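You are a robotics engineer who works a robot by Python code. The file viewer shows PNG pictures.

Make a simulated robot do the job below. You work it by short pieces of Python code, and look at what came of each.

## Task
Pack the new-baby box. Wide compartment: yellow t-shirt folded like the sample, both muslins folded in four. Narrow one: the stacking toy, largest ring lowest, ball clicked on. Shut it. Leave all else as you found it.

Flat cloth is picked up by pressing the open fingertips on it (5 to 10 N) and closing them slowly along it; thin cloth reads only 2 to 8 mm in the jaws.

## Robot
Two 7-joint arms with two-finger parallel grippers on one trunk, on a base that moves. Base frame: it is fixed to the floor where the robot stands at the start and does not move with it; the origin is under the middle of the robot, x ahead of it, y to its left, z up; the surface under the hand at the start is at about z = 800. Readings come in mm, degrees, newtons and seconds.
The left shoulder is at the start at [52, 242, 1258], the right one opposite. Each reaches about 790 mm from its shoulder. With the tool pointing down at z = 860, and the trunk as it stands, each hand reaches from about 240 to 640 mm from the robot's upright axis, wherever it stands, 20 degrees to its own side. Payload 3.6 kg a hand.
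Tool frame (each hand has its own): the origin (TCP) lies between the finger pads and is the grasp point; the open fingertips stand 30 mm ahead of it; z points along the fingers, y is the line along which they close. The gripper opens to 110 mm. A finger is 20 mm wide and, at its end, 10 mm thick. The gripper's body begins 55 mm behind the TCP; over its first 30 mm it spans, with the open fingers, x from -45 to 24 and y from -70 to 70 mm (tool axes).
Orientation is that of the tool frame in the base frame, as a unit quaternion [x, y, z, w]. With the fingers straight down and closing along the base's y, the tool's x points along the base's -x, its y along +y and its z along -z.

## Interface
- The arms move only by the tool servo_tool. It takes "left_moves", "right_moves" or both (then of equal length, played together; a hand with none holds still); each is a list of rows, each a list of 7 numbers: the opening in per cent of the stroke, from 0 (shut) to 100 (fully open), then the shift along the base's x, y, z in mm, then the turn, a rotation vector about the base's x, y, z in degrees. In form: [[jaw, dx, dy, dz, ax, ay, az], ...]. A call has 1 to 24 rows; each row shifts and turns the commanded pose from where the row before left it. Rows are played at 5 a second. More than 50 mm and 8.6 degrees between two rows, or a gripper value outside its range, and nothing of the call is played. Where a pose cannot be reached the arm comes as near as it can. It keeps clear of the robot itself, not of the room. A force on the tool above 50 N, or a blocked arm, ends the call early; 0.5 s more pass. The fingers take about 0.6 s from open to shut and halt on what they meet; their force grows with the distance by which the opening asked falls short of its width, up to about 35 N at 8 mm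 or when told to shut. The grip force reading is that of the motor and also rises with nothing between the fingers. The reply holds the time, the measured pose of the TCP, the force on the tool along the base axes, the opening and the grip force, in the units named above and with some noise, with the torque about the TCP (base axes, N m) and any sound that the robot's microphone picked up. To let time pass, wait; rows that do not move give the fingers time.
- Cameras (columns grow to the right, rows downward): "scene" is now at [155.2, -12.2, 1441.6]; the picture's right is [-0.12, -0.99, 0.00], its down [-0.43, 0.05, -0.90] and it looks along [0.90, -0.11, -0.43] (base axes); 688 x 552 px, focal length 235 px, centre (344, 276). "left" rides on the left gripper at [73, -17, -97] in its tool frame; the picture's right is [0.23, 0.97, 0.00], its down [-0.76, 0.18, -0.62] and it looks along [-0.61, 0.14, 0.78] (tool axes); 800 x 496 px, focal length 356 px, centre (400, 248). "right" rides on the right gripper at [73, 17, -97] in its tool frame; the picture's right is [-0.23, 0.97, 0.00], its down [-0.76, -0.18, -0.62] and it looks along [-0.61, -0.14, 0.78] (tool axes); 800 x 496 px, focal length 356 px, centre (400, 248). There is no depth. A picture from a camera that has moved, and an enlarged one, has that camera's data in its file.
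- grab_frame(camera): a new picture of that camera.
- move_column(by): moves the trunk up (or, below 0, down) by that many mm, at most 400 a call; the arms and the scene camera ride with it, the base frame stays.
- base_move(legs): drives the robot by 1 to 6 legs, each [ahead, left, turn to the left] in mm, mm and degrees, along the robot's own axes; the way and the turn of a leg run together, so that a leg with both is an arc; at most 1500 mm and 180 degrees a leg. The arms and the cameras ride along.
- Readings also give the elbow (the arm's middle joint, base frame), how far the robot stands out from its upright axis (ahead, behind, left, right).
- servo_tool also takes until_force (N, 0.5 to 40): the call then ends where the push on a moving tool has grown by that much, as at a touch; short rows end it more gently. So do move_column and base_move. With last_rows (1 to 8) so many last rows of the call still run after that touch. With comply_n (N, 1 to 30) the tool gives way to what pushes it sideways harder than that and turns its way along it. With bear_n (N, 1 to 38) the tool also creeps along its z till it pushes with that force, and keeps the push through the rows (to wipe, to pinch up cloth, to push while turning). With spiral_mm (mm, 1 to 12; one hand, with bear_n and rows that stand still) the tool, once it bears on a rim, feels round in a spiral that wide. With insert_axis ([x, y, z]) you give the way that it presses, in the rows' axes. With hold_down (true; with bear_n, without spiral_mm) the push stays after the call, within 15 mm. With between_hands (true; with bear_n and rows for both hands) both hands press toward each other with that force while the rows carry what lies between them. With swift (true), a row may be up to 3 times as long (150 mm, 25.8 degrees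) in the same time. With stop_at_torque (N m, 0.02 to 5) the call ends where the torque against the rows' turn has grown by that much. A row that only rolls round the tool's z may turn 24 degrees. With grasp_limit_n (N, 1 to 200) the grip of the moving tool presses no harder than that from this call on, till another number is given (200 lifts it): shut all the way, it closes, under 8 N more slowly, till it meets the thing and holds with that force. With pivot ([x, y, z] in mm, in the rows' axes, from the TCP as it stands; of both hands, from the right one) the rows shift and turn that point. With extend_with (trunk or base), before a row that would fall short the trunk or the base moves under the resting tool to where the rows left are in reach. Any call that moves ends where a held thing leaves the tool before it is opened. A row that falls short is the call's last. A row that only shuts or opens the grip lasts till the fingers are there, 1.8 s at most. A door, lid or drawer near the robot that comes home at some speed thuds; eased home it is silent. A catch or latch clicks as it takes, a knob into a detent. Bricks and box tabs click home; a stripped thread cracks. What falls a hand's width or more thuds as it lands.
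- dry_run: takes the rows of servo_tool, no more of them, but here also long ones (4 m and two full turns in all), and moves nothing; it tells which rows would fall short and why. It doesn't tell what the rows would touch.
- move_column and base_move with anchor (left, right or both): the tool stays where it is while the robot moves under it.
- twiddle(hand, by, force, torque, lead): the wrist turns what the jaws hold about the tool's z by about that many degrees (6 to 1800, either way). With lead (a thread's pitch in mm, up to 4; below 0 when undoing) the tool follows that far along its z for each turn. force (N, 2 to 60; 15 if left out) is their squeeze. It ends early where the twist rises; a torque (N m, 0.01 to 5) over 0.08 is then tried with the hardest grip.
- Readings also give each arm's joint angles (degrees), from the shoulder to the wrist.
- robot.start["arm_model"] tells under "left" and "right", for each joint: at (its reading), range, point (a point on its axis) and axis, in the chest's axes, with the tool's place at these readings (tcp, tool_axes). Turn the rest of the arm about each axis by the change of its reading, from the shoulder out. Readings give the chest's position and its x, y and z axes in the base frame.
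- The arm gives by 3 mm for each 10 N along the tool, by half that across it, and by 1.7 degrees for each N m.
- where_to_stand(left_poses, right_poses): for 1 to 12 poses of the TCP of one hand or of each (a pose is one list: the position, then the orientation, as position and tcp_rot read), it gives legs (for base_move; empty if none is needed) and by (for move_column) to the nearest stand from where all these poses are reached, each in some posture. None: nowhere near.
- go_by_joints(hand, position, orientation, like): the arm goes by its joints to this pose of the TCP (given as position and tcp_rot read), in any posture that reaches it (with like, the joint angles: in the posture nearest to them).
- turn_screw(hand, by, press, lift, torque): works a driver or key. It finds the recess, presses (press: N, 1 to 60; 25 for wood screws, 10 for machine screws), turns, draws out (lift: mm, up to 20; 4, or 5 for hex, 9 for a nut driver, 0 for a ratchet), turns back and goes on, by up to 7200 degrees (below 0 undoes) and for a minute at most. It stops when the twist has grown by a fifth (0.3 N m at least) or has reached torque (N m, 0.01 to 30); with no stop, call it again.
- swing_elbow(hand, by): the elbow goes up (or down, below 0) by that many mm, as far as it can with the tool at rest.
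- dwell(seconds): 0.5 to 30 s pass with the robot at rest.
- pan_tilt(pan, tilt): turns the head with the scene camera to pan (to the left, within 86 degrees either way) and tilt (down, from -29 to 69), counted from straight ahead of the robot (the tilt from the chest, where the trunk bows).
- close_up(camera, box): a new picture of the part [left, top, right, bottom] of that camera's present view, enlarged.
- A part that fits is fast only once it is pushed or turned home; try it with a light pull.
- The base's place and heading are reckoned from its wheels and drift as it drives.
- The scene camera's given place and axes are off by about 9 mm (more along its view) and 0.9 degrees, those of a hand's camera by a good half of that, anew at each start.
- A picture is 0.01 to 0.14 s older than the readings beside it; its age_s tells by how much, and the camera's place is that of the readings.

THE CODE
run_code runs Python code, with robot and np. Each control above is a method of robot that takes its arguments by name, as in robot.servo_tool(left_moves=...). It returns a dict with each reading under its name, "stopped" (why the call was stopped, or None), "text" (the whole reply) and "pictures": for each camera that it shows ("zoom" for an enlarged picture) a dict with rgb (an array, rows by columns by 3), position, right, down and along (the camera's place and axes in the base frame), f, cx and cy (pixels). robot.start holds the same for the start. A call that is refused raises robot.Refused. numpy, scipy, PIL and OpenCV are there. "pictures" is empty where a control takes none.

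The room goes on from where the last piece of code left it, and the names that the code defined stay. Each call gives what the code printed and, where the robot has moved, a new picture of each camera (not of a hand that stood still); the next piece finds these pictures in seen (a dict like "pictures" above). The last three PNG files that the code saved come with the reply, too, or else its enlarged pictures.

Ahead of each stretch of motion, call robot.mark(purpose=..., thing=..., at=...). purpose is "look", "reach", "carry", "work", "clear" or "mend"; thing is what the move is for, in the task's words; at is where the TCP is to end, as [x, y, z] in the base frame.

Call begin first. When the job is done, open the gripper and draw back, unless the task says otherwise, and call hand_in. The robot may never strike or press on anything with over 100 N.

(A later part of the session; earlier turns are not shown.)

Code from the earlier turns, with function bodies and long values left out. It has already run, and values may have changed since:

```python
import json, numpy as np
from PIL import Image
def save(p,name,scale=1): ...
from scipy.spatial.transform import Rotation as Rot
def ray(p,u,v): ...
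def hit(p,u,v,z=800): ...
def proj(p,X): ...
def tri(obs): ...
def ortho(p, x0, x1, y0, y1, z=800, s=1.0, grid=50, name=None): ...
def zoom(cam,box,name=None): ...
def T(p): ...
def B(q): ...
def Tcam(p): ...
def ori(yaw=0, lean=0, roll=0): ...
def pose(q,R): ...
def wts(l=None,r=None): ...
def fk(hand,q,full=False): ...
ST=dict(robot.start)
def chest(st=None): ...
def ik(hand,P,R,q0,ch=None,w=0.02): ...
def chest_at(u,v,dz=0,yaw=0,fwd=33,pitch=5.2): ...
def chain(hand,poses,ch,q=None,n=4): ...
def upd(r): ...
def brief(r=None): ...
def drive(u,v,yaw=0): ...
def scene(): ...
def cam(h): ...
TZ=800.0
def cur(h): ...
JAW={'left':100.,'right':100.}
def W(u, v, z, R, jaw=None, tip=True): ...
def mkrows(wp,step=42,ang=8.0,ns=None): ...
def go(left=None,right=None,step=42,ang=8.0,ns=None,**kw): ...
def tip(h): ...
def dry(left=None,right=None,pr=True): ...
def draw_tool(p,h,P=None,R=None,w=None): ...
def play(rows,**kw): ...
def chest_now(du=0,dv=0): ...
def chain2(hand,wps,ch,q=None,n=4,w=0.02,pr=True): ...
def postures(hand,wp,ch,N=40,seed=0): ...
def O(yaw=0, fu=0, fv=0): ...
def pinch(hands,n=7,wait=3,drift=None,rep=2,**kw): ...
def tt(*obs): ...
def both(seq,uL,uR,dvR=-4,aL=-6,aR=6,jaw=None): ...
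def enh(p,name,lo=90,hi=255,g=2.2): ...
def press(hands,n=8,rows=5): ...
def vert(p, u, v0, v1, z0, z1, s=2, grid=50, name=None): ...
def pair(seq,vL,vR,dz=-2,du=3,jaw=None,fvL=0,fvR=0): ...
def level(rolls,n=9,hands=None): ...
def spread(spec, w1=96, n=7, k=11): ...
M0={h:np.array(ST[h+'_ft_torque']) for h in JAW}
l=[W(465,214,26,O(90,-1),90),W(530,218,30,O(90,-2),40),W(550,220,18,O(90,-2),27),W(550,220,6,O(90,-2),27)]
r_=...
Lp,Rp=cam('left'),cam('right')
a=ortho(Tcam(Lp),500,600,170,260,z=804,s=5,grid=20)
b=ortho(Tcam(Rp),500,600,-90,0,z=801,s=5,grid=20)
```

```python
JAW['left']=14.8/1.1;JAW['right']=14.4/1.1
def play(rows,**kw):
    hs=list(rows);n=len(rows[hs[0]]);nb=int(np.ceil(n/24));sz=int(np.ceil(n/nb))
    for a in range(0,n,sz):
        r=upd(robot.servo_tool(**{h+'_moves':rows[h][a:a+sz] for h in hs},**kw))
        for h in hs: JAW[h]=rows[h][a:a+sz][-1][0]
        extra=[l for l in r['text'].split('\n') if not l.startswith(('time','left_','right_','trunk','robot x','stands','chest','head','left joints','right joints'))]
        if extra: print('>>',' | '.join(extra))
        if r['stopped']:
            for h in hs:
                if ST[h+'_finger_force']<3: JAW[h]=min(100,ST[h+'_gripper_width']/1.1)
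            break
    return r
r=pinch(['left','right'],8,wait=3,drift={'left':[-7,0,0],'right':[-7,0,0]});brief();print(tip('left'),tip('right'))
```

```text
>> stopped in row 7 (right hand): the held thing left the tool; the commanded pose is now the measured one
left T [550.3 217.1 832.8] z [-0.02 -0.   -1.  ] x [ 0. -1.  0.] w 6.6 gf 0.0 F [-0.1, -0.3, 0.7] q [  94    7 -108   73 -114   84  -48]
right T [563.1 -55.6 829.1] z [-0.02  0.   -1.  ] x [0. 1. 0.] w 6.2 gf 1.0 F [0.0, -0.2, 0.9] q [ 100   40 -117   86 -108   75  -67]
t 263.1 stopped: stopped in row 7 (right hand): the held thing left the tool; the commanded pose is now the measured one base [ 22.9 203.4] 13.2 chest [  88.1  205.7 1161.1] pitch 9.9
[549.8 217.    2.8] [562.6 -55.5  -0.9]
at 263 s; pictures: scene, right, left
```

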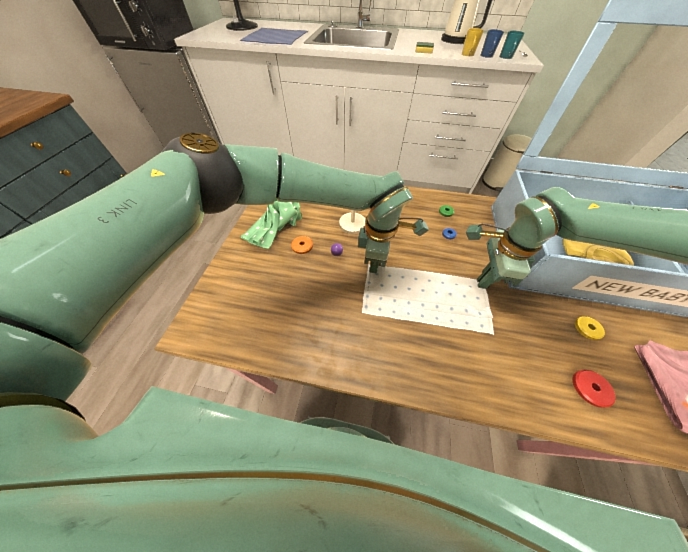

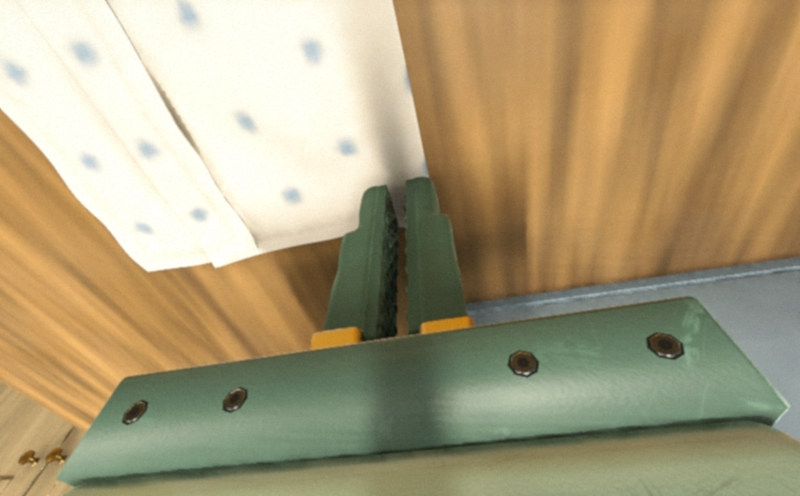

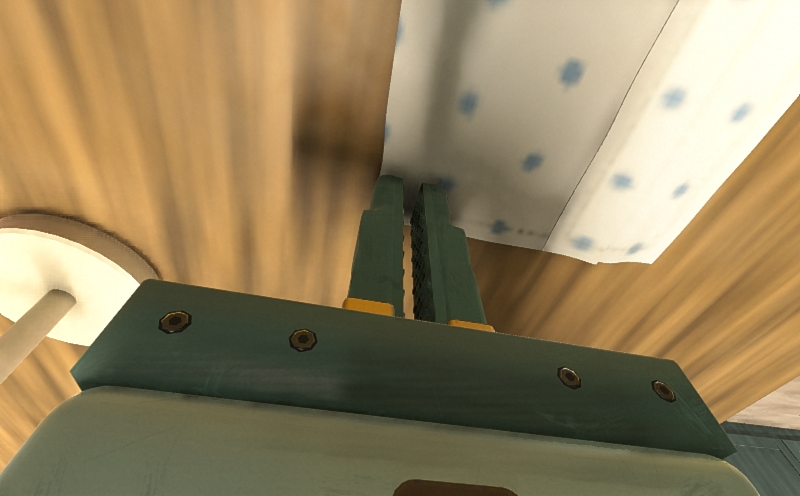

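```python
l=[W(546,217,14,O(90,-0.5),20),W(536,217,14,O(90,-0.5),38),W(536,217,6,O(90,-0.5),38)]
r_=[W(559,-55,11,O(-90,0),20),W(549,-55,11,O(-90,0),38),W(549,-55,3,O(-90,0),38)]
go(l,r_,step=[10,8,8])
c=press(['left','right'],10)
def autolevel(c,n,w):
    ro={h:float(np.clip(-c[h][1]/(w/2+4)*0.5,-0.6,0.6)) for h in c if abs(c[h][1])>0.55*(w/2+4)}
    if ro: print('level',ro);level(ro,n=n,hands=list(c))
autolevel(c,10,38)
r=pinch(['left','right'],10,wait=0,drift={'left':[-6,0,0],'right':[-6,0,0]});brief();print(tip('left'),tip('right'))
```

```text
left F tool [ -0.2  -1.3 -11.7] centre of pressure x,y (mm) -3.0 7.9 tip [535.9 216.5   2.5]
right F tool [ -0.5   0.8 -10.2] centre of pressure x,y (mm) -6.9 -14.2 tip [549.6 -54.9  -1.3]
level {'right': 0.3085669347732399}
left T [531.9 215.9 832.6] z [-0.  0. -1.] x [-0. -1. -0.] w 2.0 gf 23.6 F [2.4, -0.2, 9.7] q [  94    8 -108   78 -116   84  -43]
right T [545.4 -54.3 828.7] z [ 0.  0. -1.] x [0. 1. 0.] w 2.0 gf 35.3 F [0.7, 1.1, 11.1] q [ 101   42 -118   91 -110   74  -62]
t 272.1 stopped: None base [ 22.9 203.4] 13.2 chest [  87.3  206.  1161.4] pitch 9.8
[531.8 215.9   2.6] [545.4 -54.3  -1.3]
at 272 s; pictures: scene, right, left
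```

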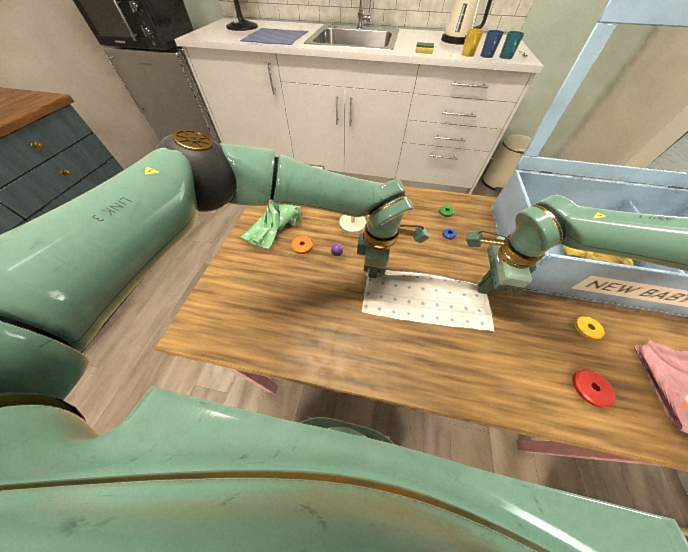

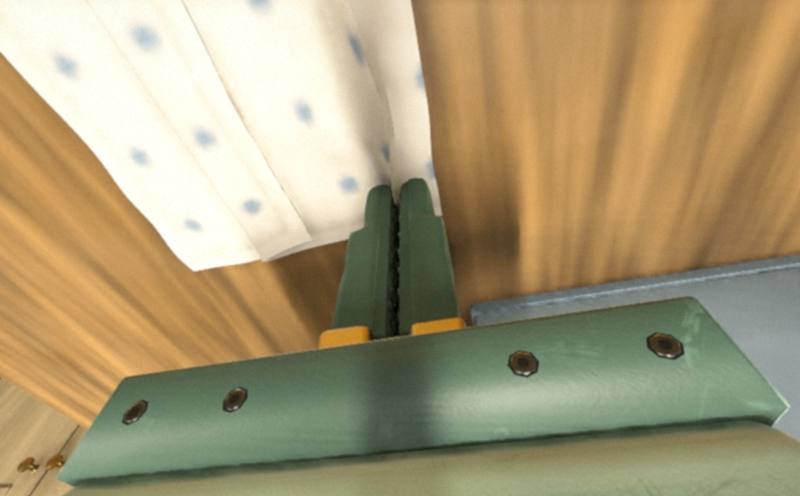

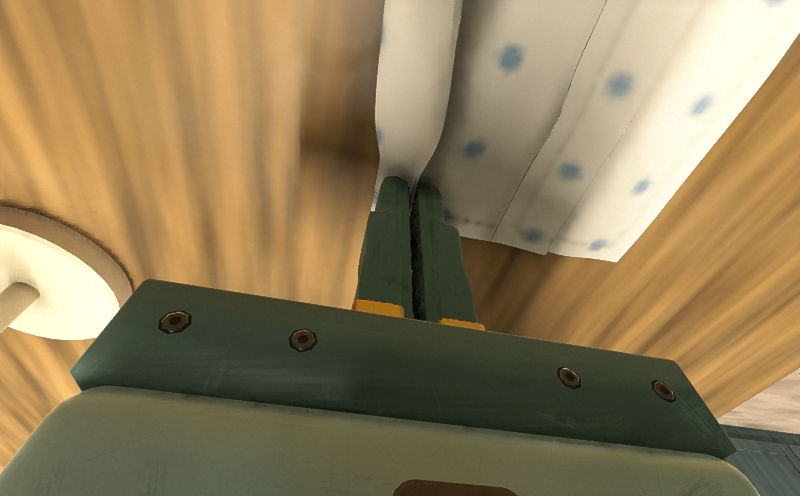

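```python
Lp,Rp=cam('left'),cam('right')
print('L near',T(hit(Lp,617,262,802)),'crease',T(hit(Lp,547,254,803)),'R near',T(hit(Rp,196,271,798)),'crease',T(hit(Rp,262,261,800)))
l=[W(530,216,25,O(90)),W(520,216,60,O(90))];r_=[W(543,-54,22,O(-90)),W(531,-54,57,O(-90))]
robot.mark(purpose='carry',thing='white muslin',at=[float(x) for x in W(430,216,170,O(90))[0]])
go(l,r_,step=14);brief()
Z=zoom('scene',[330,220,560,370],'z1.png')
```

```text
L near [424.3 227.7 802. ] crease [459.7 229.9 803. ] R near [439.5 -72.  798. ] crease [474.9 -72.  800. ]
left T [518.9 216.2 885.7] z [-0.01  0.   -1.  ] x [-0. -1. -0.] w 2.0 gf 24.3 F [-0.2, 0.2, -1.3] q [ 101   11 -106   86 -114   88  -41]
right T [529.8 -55.4 882.1] z [-0.01  0.   -1.  ] x [0. 1. 0.] w 2.0 gf 35.1 F [-0.2, -0.2, -0.5] q [ 108   46 -118  100 -110   81  -62]
t 273.7 stopped: None base [ 22.9 203.4] 13.2 chest [  88.7  205.4 1161.2] pitch 9.9
at 274 s; pictures: scene, right, left, z1.png
```

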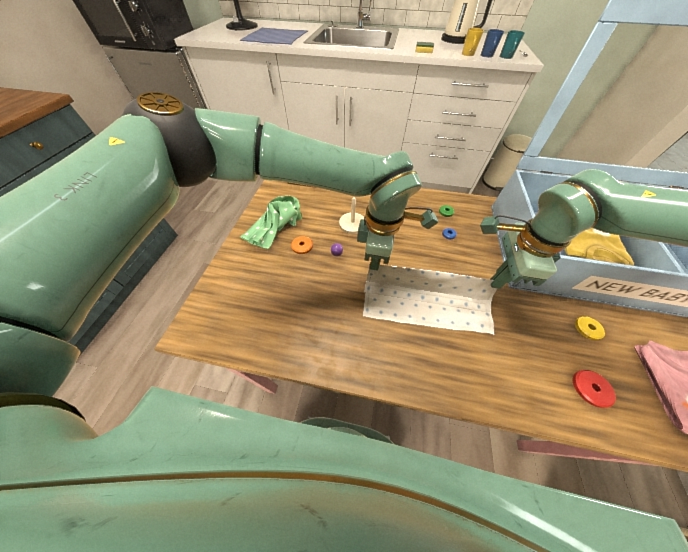

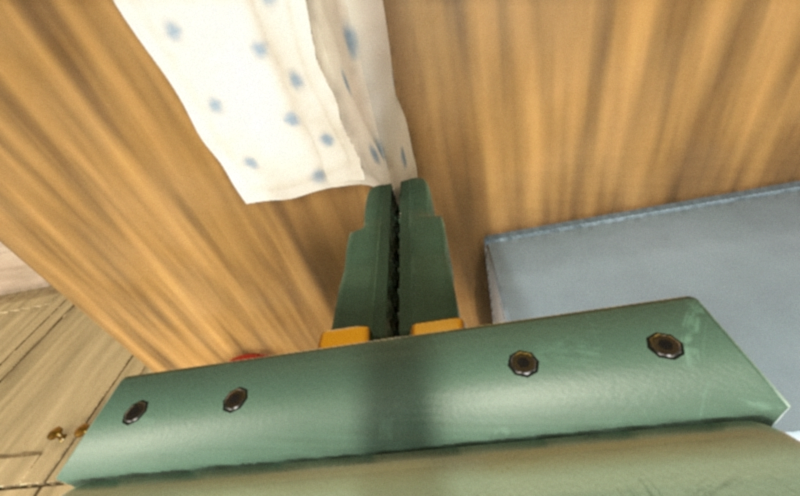

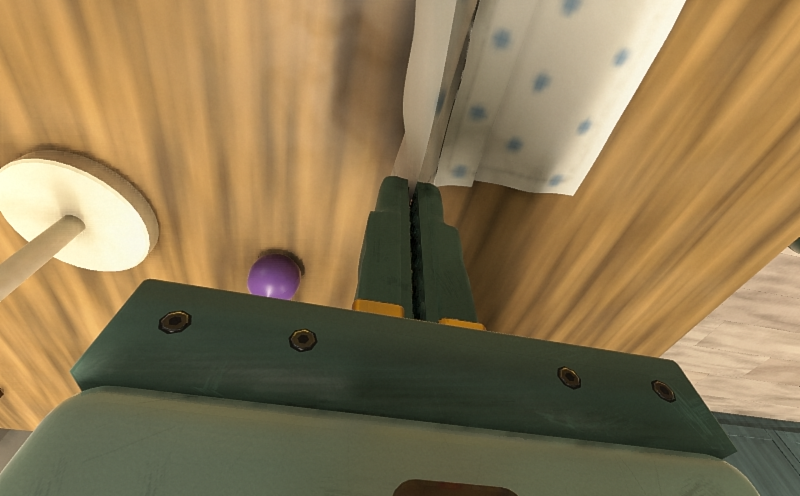

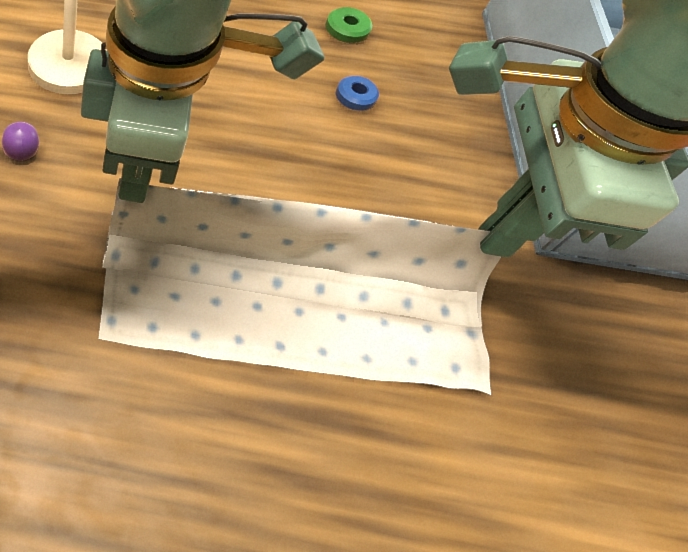

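```python
l=[W(500,216,90,O(90)),W(468,216,110,O(90)),W(446,216,118,O(90))];r_=[W(512,-54,87,O(-90)),W(481,-54,107,O(-90)),W(459,-54,115,O(-90))]
go(l,r_,step=20);brief()
Z=zoom('scene',[330,220,590,400],'z1.png')
```

```text
left T [446.8 216.2 947.4] z [ 0. -0. -1.] x [ 0.01 -1.    0.  ] w 2.0 gf 23.9 F [-0.1, 0.1, -0.6] q [ 108   15 -102  106 -113   93  -28]
right T [459.7 -54.2 944.7] z [-0. -0. -1.] x [ 0.  1. -0.] w 2.0 gf 35.2 F [0.1, -0.4, -0.1] q [ 119   56 -117  119 -113   89  -56]
t 275.5 stopped: None base [ 22.9 203.4] 13.2 chest [  88.8  205.5 1161.2] pitch 9.9
at 276 s; pictures: scene, right, left, z1.png
```

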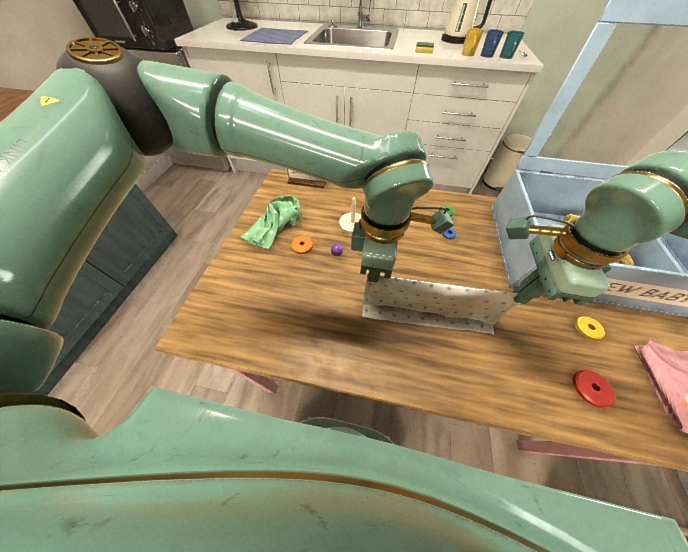

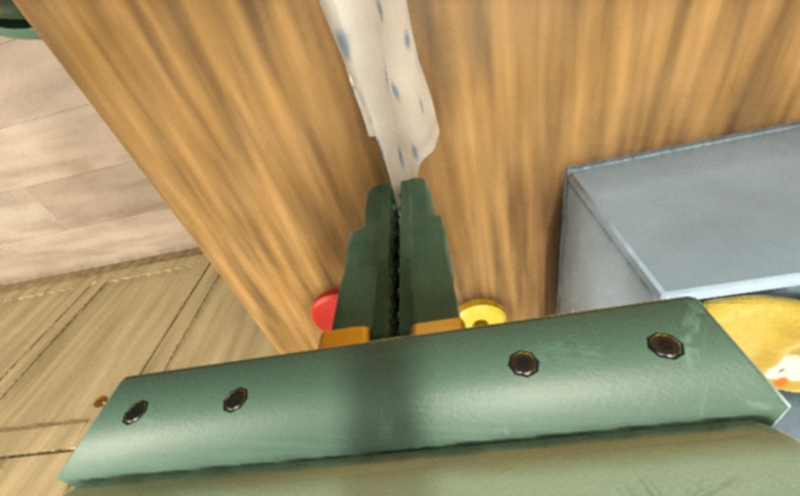

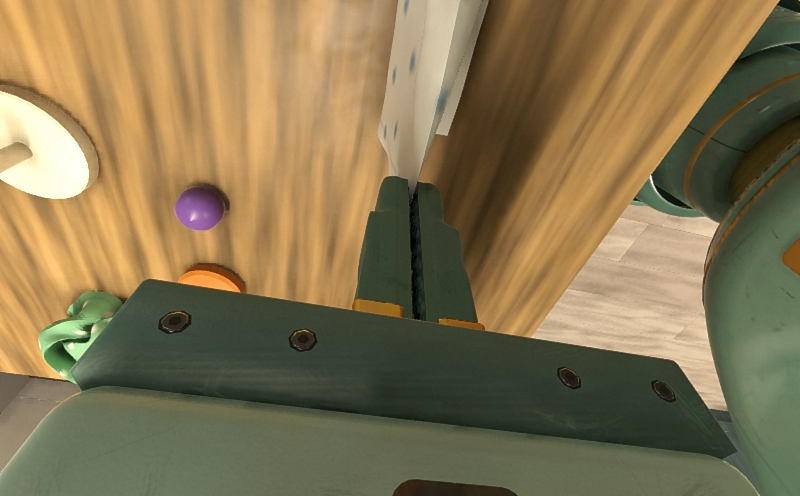

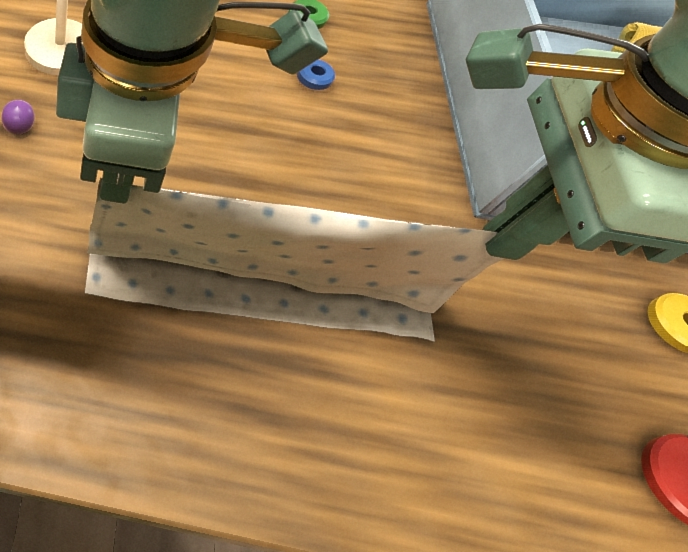

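```python
def hitu(p,x,y,u):
    o,d=ray(Tcam(p),x,y);X=o+d*(u-o[0])/d[0];X[2]-=TZ;return X.round(1)
Lp,Rp=cam('left'),cam('right')
print('bottom corners',T(hit(Z,85,292,801)),T(hit(Z,434,340,801)),T(hit(Lp,457,135,802)),T(hit(Rp,368,137,798)))
for u in (445,455,465): print(u,hitu(Z,90,253,u),hitu(Z,434,314,u+8))
zoom('left',[340,40,500,200],'z2.png');zoom('right',[320,40,480,200],'z3.png');
```

```text
bottom corners [417.3 226.5 801. ] [433.6 -59.2 801. ] [404.4 225.1 802. ] [432.5 -68.7 798. ]
445 [445.  227.9  20.1] [453.  -57.9   8.8]
455 [455.  228.2   1.4] [463.  -68.7  -9.7]
465 [465.  228.4 -17.3] [473.  -79.4 -28.3]
at 277 s; pictures: z2.png, z3.png
```

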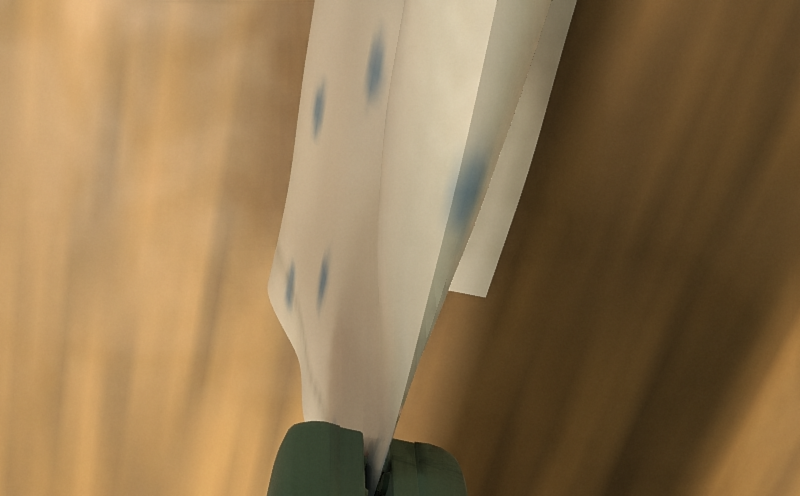

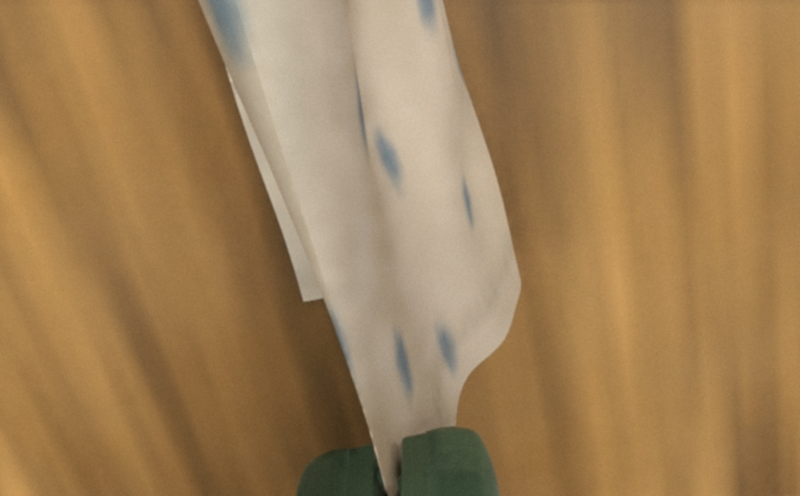

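```python
seq=[(428,110),(440,98),(468,88),(498,64),(521,34),(532,10)]
l=[W(u,216,z,O(90)) for u,z in seq];r_=[W(u+18,-54,z-3,O(-90)) for u,z in seq]
robot.mark(purpose='work',thing='fold the white muslin in half',at=[float(x) for x in l[-1][0]])
go(l,r_,step=[14,12,16,18,18,14]);brief()
Z=zoom('scene',[330,220,560,370],'z1.png');o=ortho(Tcam(Z),380,620,-110,280,z=803,s=2.4);enh({'rgb':o},'o1.png',100,255,1.8)
```

```text
left T [531.5 216.1 839.9] z [-0. -0. -1.] x [-0. -1.  0.] w 2.0 gf 24.0 F [-0.2, 0.2, -0.4] q [  96    9 -108   80 -115   83  -42]
right T [549.5 -53.7 836.2] z [ 0.  0. -1.] x [-0.  1.  0.] w 2.0 gf 34.8 F [0.0, -0.3, 0.6] q [ 102   42 -118   91 -110   75  -63]
t 280.7 stopped: None base [ 22.9 203.4] 13.2 chest [  88.5  205.7 1162. ] pitch 9.9
at 281 s; pictures: scene, right, left, z1.png, o1.png
```

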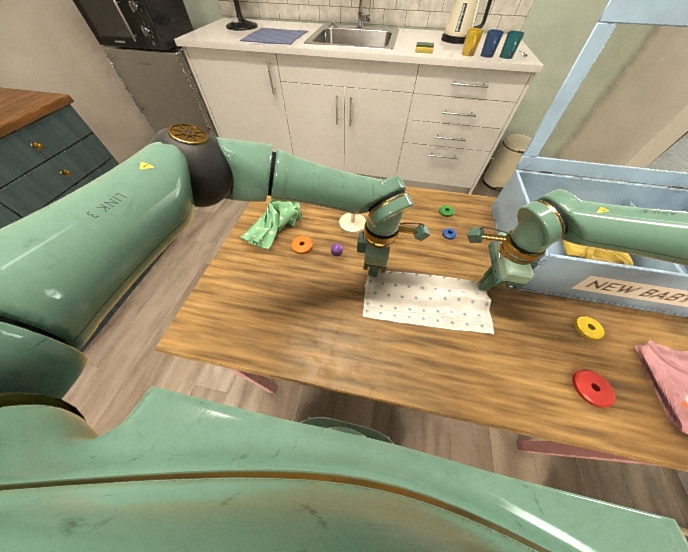

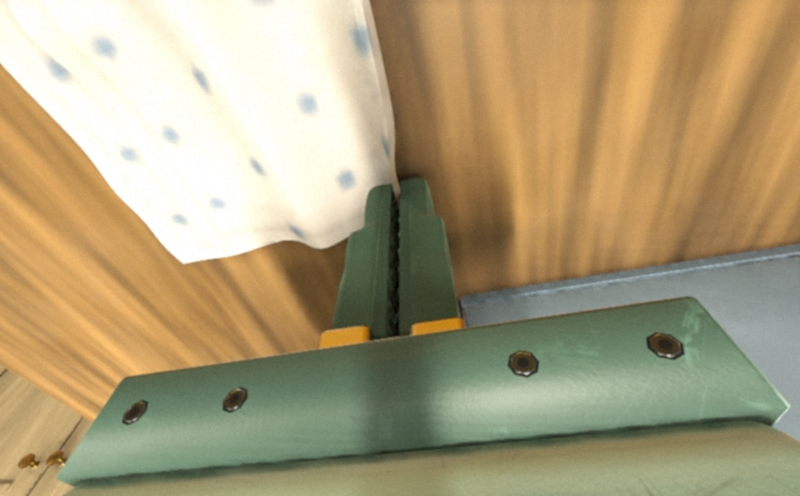

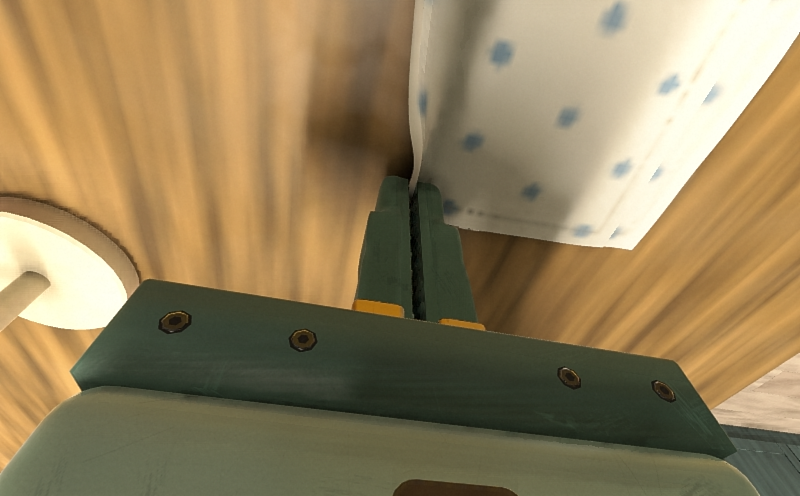

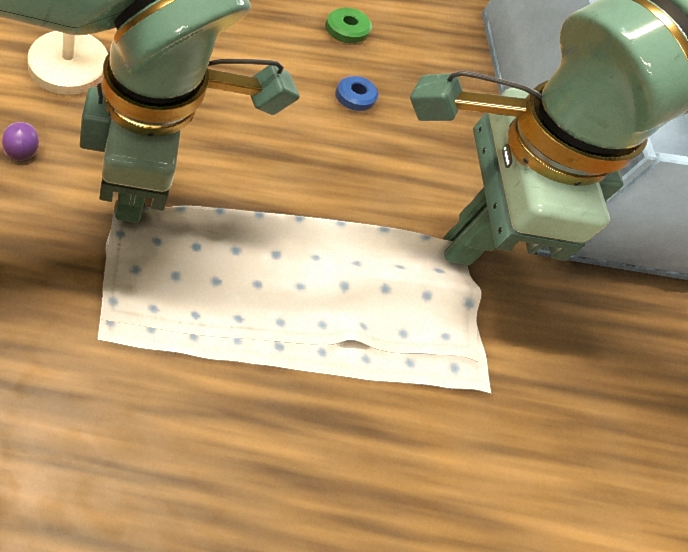

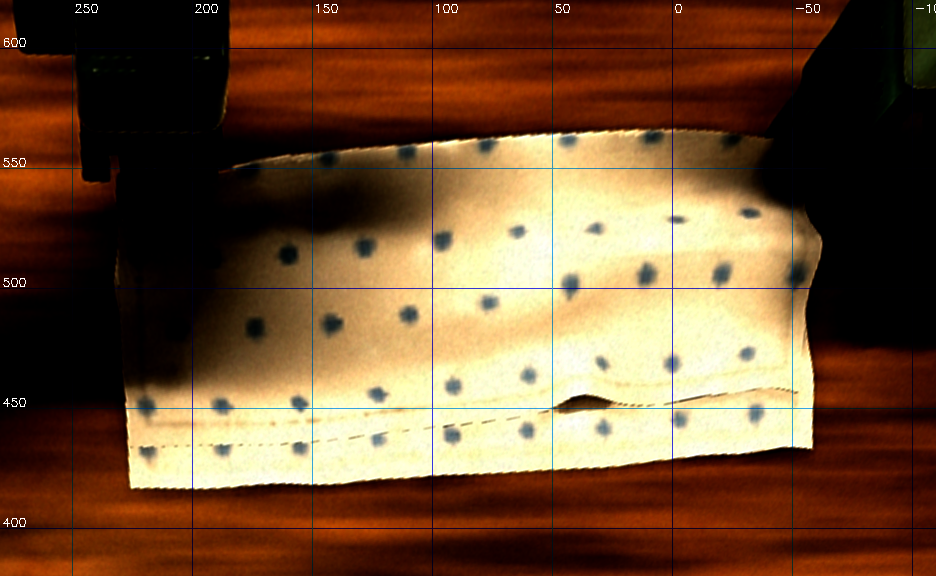

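```python
seq=[(515,55,0),(505,120,0),(540,175,0),(600,178,6),(598,152,12),(560,122,18),(505,72,25),(462,32,30),(446,16,32)]
l=[W(u,216,z,O(90,f)) for u,z,f in seq];r_=[W(u+(14 if i==0 else 8 if i==1 else 3),-54,z-3,O(-90,f)) for i,(u,z,f) in enumerate(seq)]
t=dry(l,r_)
if 'every row' in t:
    robot.mark(purpose='mend',thing='turn the white muslin over',at=[float(x) for x in l[-1][0]])
    go(l,r_,step=[22,28,28,24,16,20,24,22,14]);brief()
    Z=zoom('scene',[330,200,560,370],'z1.png')
```

```text
right hand would fall short: row 8, 9 (row 8: joint 3, 5 at its end; short by 9.0 mm and 1.0 degrees; another posture of the arm reaches the last pose)
at 281 s; pictures: scene
```

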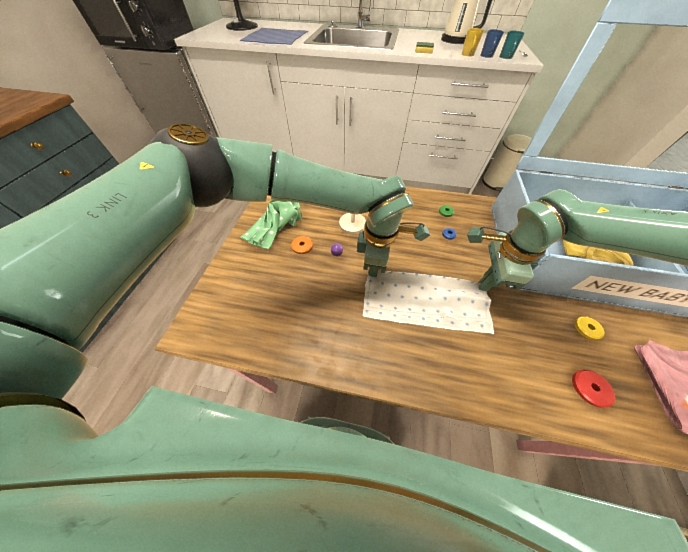

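```python
print(brief())
p=scene()
```

```text
left T [531.5 216.1 839.9] z [-0. -0. -1.] x [-0. -1.  0.] w 2.0 gf 24.0 F [-0.2, 0.2, -0.4] q [  96    9 -108   80 -115   83  -42]
right T [549.5 -53.7 836.2] z [ 0.  0. -1.] x [-0.  1.  0.] w 2.0 gf 34.8 F [0.0, -0.3, 0.6] q [ 102   42 -118   91 -110   75  -63]
t 280.7 stopped: None base [ 22.9 203.4] 13.2 chest [  88.5  205.7 1162. ] pitch 9.9
None
at 281 s; pictures: none, as the robot has not moved
```

```python
p=scene()
ortho(Tcam(p),300,900,-200,650,z=803,s=1.3,name='o.png')
save(p,'s.png')
pl=cam('left');pr=cam('right')
Image.fromarray(np.hstack([pl['rgb'],pr['rgb']]).astype(np.uint8)).save('h.png')
```

```text
at 281 s; pictures: o.png, s.png, h.png
```

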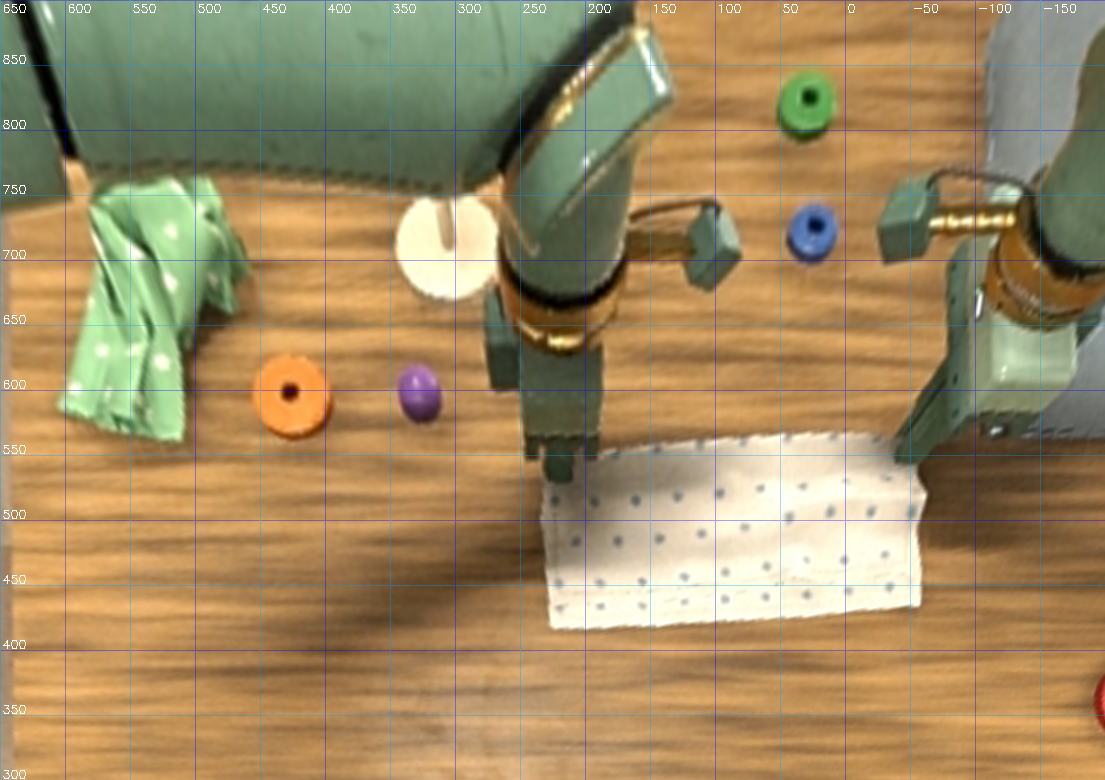

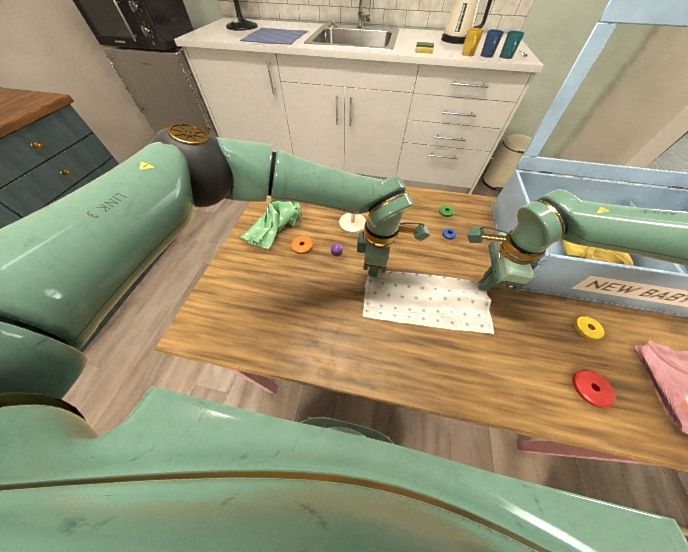

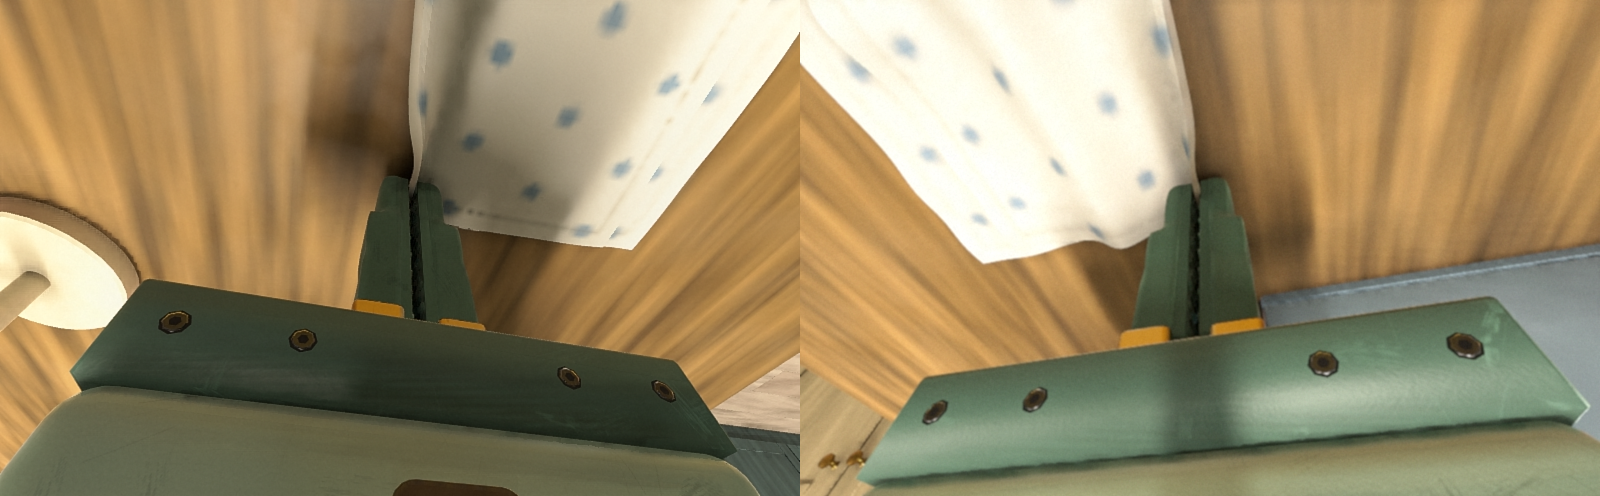

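```python
for lean,sh in[(32,20),(28,20),(25,15),(24,0)]:
    seq=[(515,55,0),(508,120,0),(545,175,0),(600+sh,178,6),(598+sh,152,12),(560+sh,122,18),(505+sh,72,min(25,lean)),(462+sh,32,lean),(446+sh,16,lean)]
    L,R=pair(seq,216,-54,dz=-3)
    print(lean,sh);dry(L,R)
```

```text
32 20
right hand would fall short: row 8, 9 (row 8: joint 5 at its end; short by 10.0 mm and 1.0 degrees; another posture of the arm reaches the last pose)
28 20
every row is in reach
25 15
every row is in reach
24 0
every row is in reach
at 281 s; pictures: scene
```

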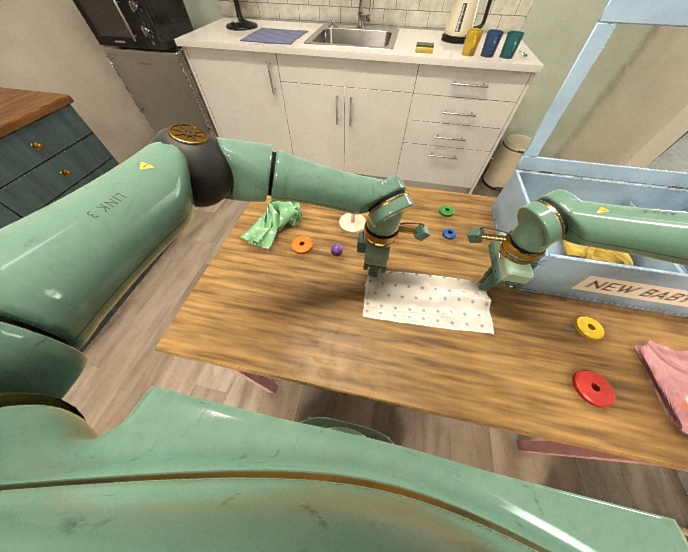

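```python
sh=15
seq=[(517,55,0),(512,120,0),(550,178,0),(600+sh,182,6)]
L,R=pair(seq,216,-54,dz=-3)
robot.mark(purpose='work',thing='white muslin: lift and turn the fold over',at=[float(x) for x in L[-1][0]])
r=go(L,R,step=32)
brief()
p=scene();save(p,'s.png')
zoom('scene',[330,170,560,354],'z.png')
```

```text
left T [ 611.3  216.2 1011.8] z [ 0.11  0.   -0.99] x [-0. -1. -0.] w 2.0 gf 23.7 F [-0.9, -0.2, -1.0] q [ 113    5 -105   66 -106   96  -60]
right T [ 614.7  -53.5 1009.9] z [ 0.11 -0.01 -0.99] x [ 0.    1.   -0.01] w 2.0 gf 34.9 F [0.2, 0.0, -0.3] q [ 119   39 -113   82 -105   92  -77]
t 283.2 stopped: None base [ 22.9 203.4] 13.2 chest [  88.4  205.6 1162. ] pitch 9.9
at 284 s; pictures: scene, right, left, s.png, z.png
```

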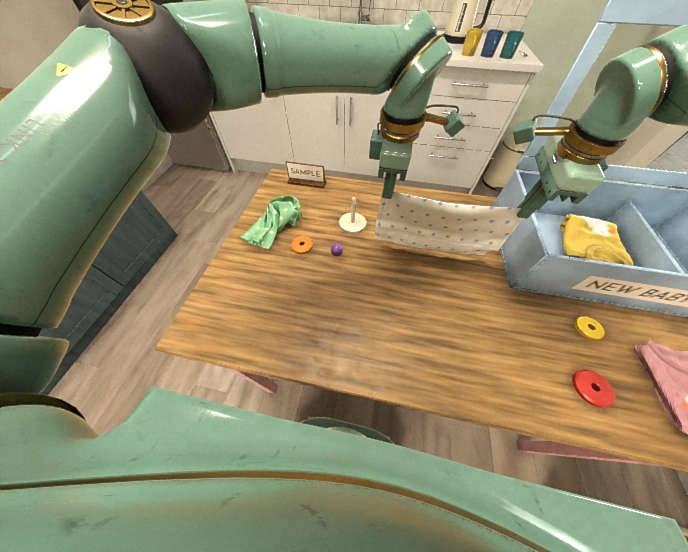

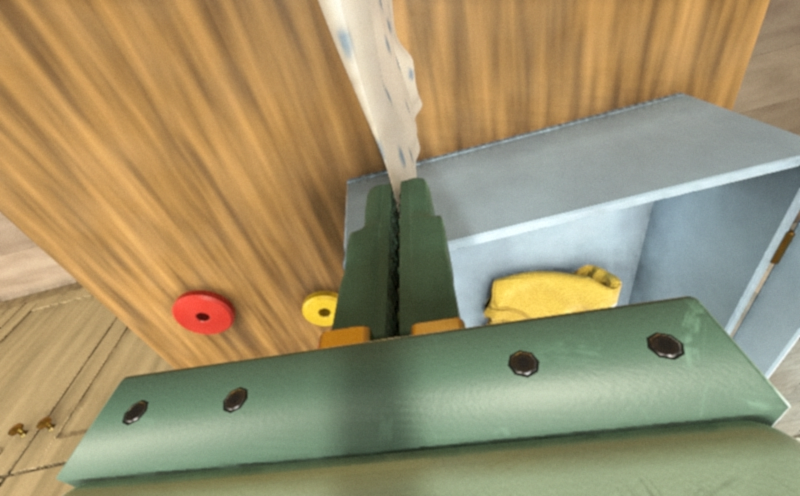

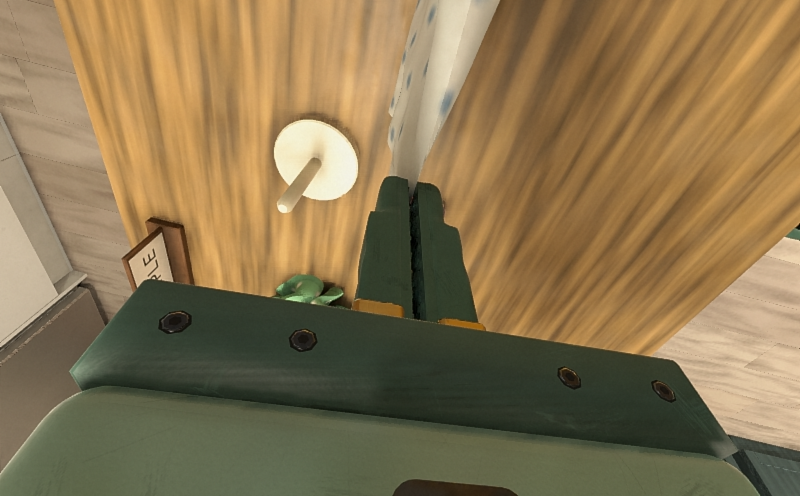

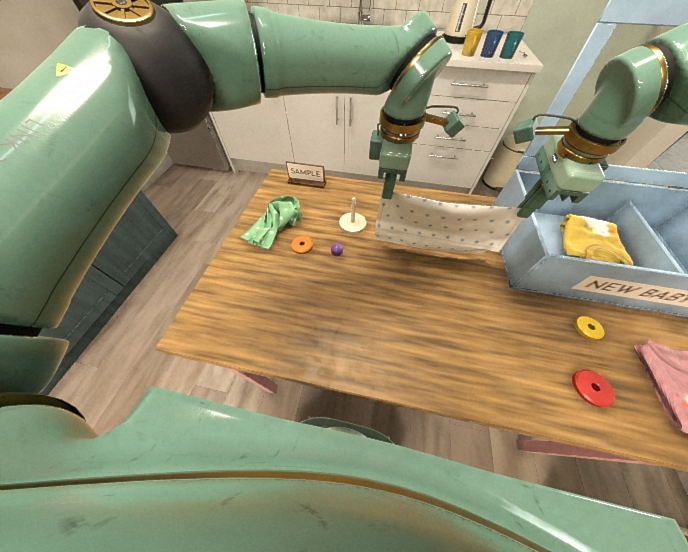

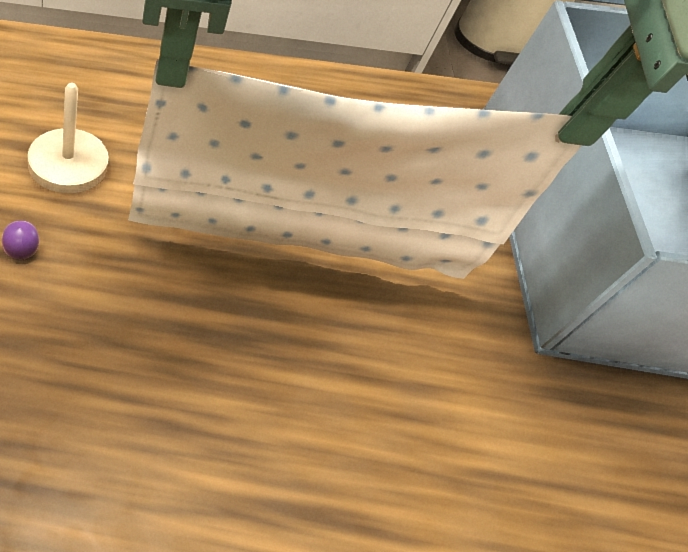

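```python
z=zoom('scene',[330,170,560,354])
for nm,(x,y) in dict(Ltip=(170,85),nearL=(134,186),farL=(129,220),nearR=(503,244),farR=(464,277),Rtip=(570,142),midtop=(370,102),midnear=(320,214),midfar=(310,246)).items():
    print(nm,hitu(z,x,y,617),hitu(z,x,y,607))
print(tip('left'),tip('right'))
```

```text
Ltip [617.  217.2 171.5] [607.  217.3 179.1]
nearL [617.  231.6  68.2] [607.  231.4  78.2]
farL [617.  231.5  26.2] [607.  231.2  37.2]
nearR [617.  -62.   64.9] [607.  -55.3  74.9]
farR [617.  -54.1  19.7] [607.  -47.6  30.9]
Rtip [617.  -51.2 168.1] [607.  -44.8 175.7]
midtop [617.   82.6 178.9] [607.   85.9 186.3]
midnear [617.   80.1  67.9] [607.   83.4  77.9]
midfar [617.   75.9  28.6] [607.   79.3  39.5]
[614.5 216.2 182. ] [617.8 -53.7 180.1]
at 286 s; pictures: 371_zoom.png
```

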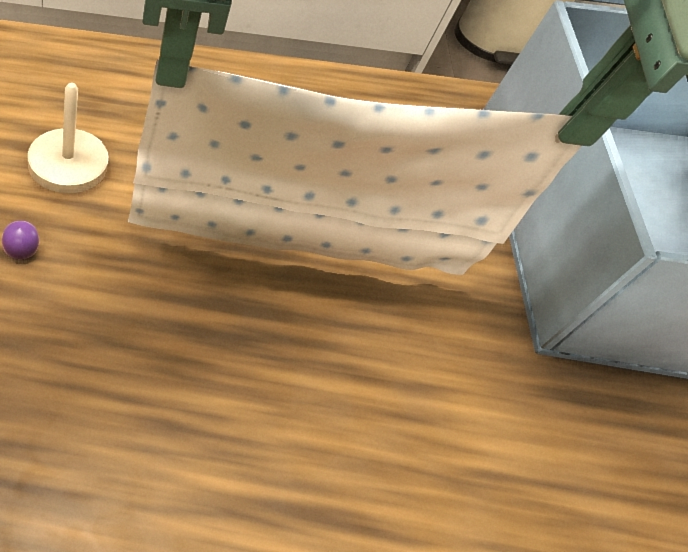

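```python
sh=15
seq=[(598+sh,150,12),(560+sh,120,18),(505+sh,72,24),(462+sh,32,26),(448+sh,15,26)]
L,R=pair(seq,216,-54,dz=-3)
t=dry(L,R)
if 'every row' in t:
    robot.mark(purpose='work',thing='white muslin: lay down with the long half on top',at=[float(x) for x in L[-1][0]])
    r=go(L,R,step=20)
    brief()
    p=scene();ortho(Tcam(p),380,720,-150,320,z=803,s=2,name='o.png')
```

```text
every row is in reach
left T [449.3 215.9 841.8] z [ 0.44  0.   -0.9 ] x [ 0. -1. -0.] w 2.0 gf 23.8 F [-0.5, 0.2, -0.7] q [ 100    8 -119  114 -154   88    2]
right T [452.5 -54.8 838.1] z [ 0.44  0.01 -0.9 ] x [-0.    1.    0.01] w 2.0 gf 35.3 F [-0.4, -0.2, 0.3] q [  99   61 -124  131 -163   72  -21]
t 289.6 stopped: None base [ 22.9 203.4] 13.2 chest [  88.3  205.5 1161.9] pitch 9.9
at 290 s; pictures: scene, right, left, o.png
```

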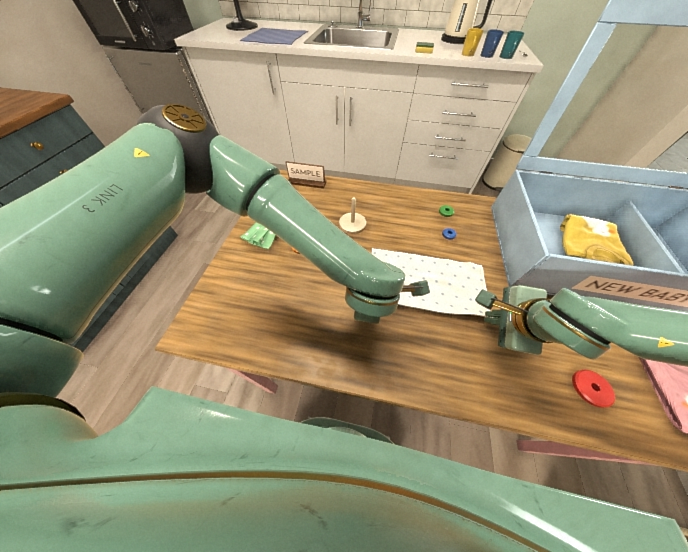

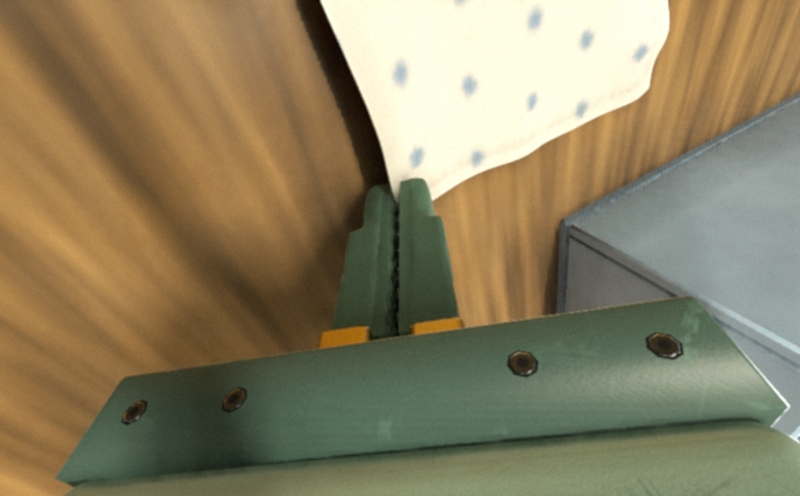

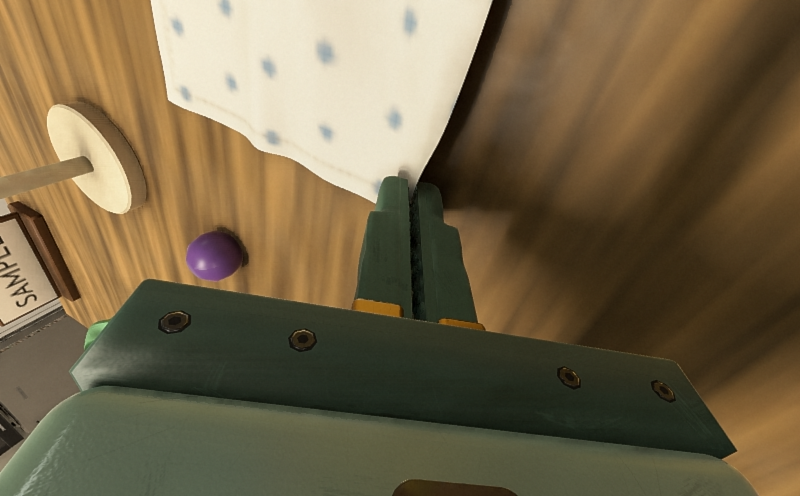

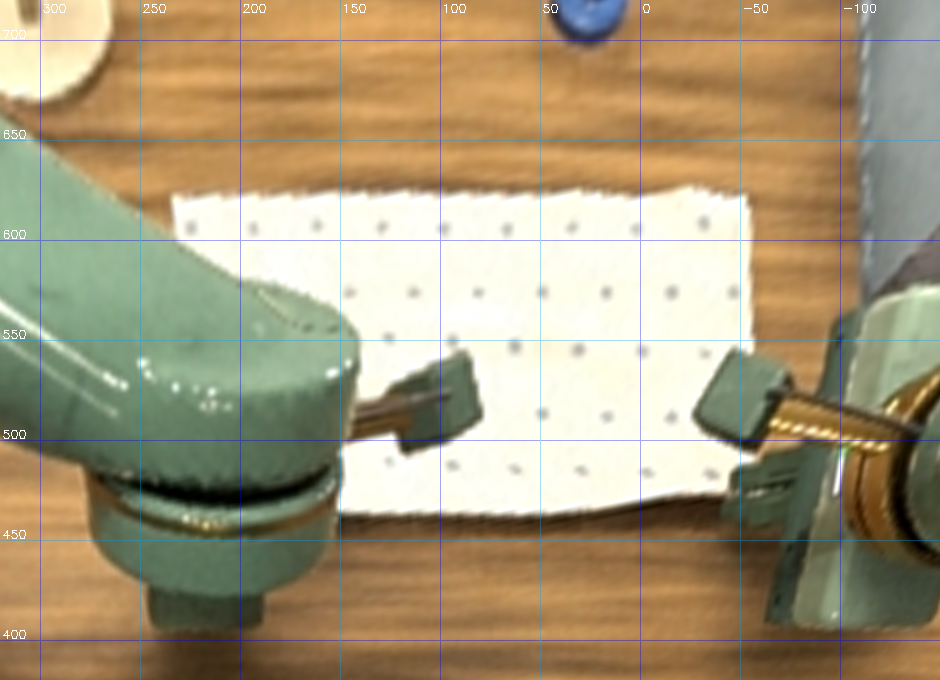

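```python
seq=[(460,19,26,18),(455,32,22,34),(468,34,11,34),(484,24,0,34)]
L=[W(u,218,z,O(90,f-(0.5 if f==0 else 0)),j) for u,z,f,j in seq]
R=[W(u+5,-52,z-3,O(-90,f),j) for u,z,f,j in seq]
t=dry(L,R)
if 'every row' in t:
    robot.mark(purpose='reach',thing='white muslin: middle line',at=[float(x) for x in L[-1][0]])
    r=go(L,R,step=14)
    brief()
    p=scene();ortho(Tcam(p),380,720,-150,320,z=803,s=2,name='o.png')
    pl=cam('left');pr=cam('right')
    a=ortho(Tcam(pl),420,660,120,280,z=803,s=3,grid=20);b=ortho(Tcam(pr),420,660,-110,50,z=799,s=3,grid=20)
    Image.fromarray(np.hstack([a,b])).save('h.png')
```

```text
every row is in reach
left T [485.9 218.9 853.2] z [-0.01 -0.   -1.  ] x [ 0. -1.  0.] w 34.3 gf 0.0 F [-0.6, 0.2, -1.0] q [  98   12 -109   93 -117   84  -33]
right T [489.7 -51.6 851.4] z [-0. -0. -1.] x [ 0.  1. -0.] w 34.3 gf 0.0 F [0.1, -0.4, -0.2] q [ 106   49 -120  108 -116   76  -53]
t 292.2 stopped: None base [ 22.9 203.4] 13.2 chest [  88.4  205.7 1162.1] pitch 9.9
at 292 s; pictures: scene, right, left, o.png, h.png
```

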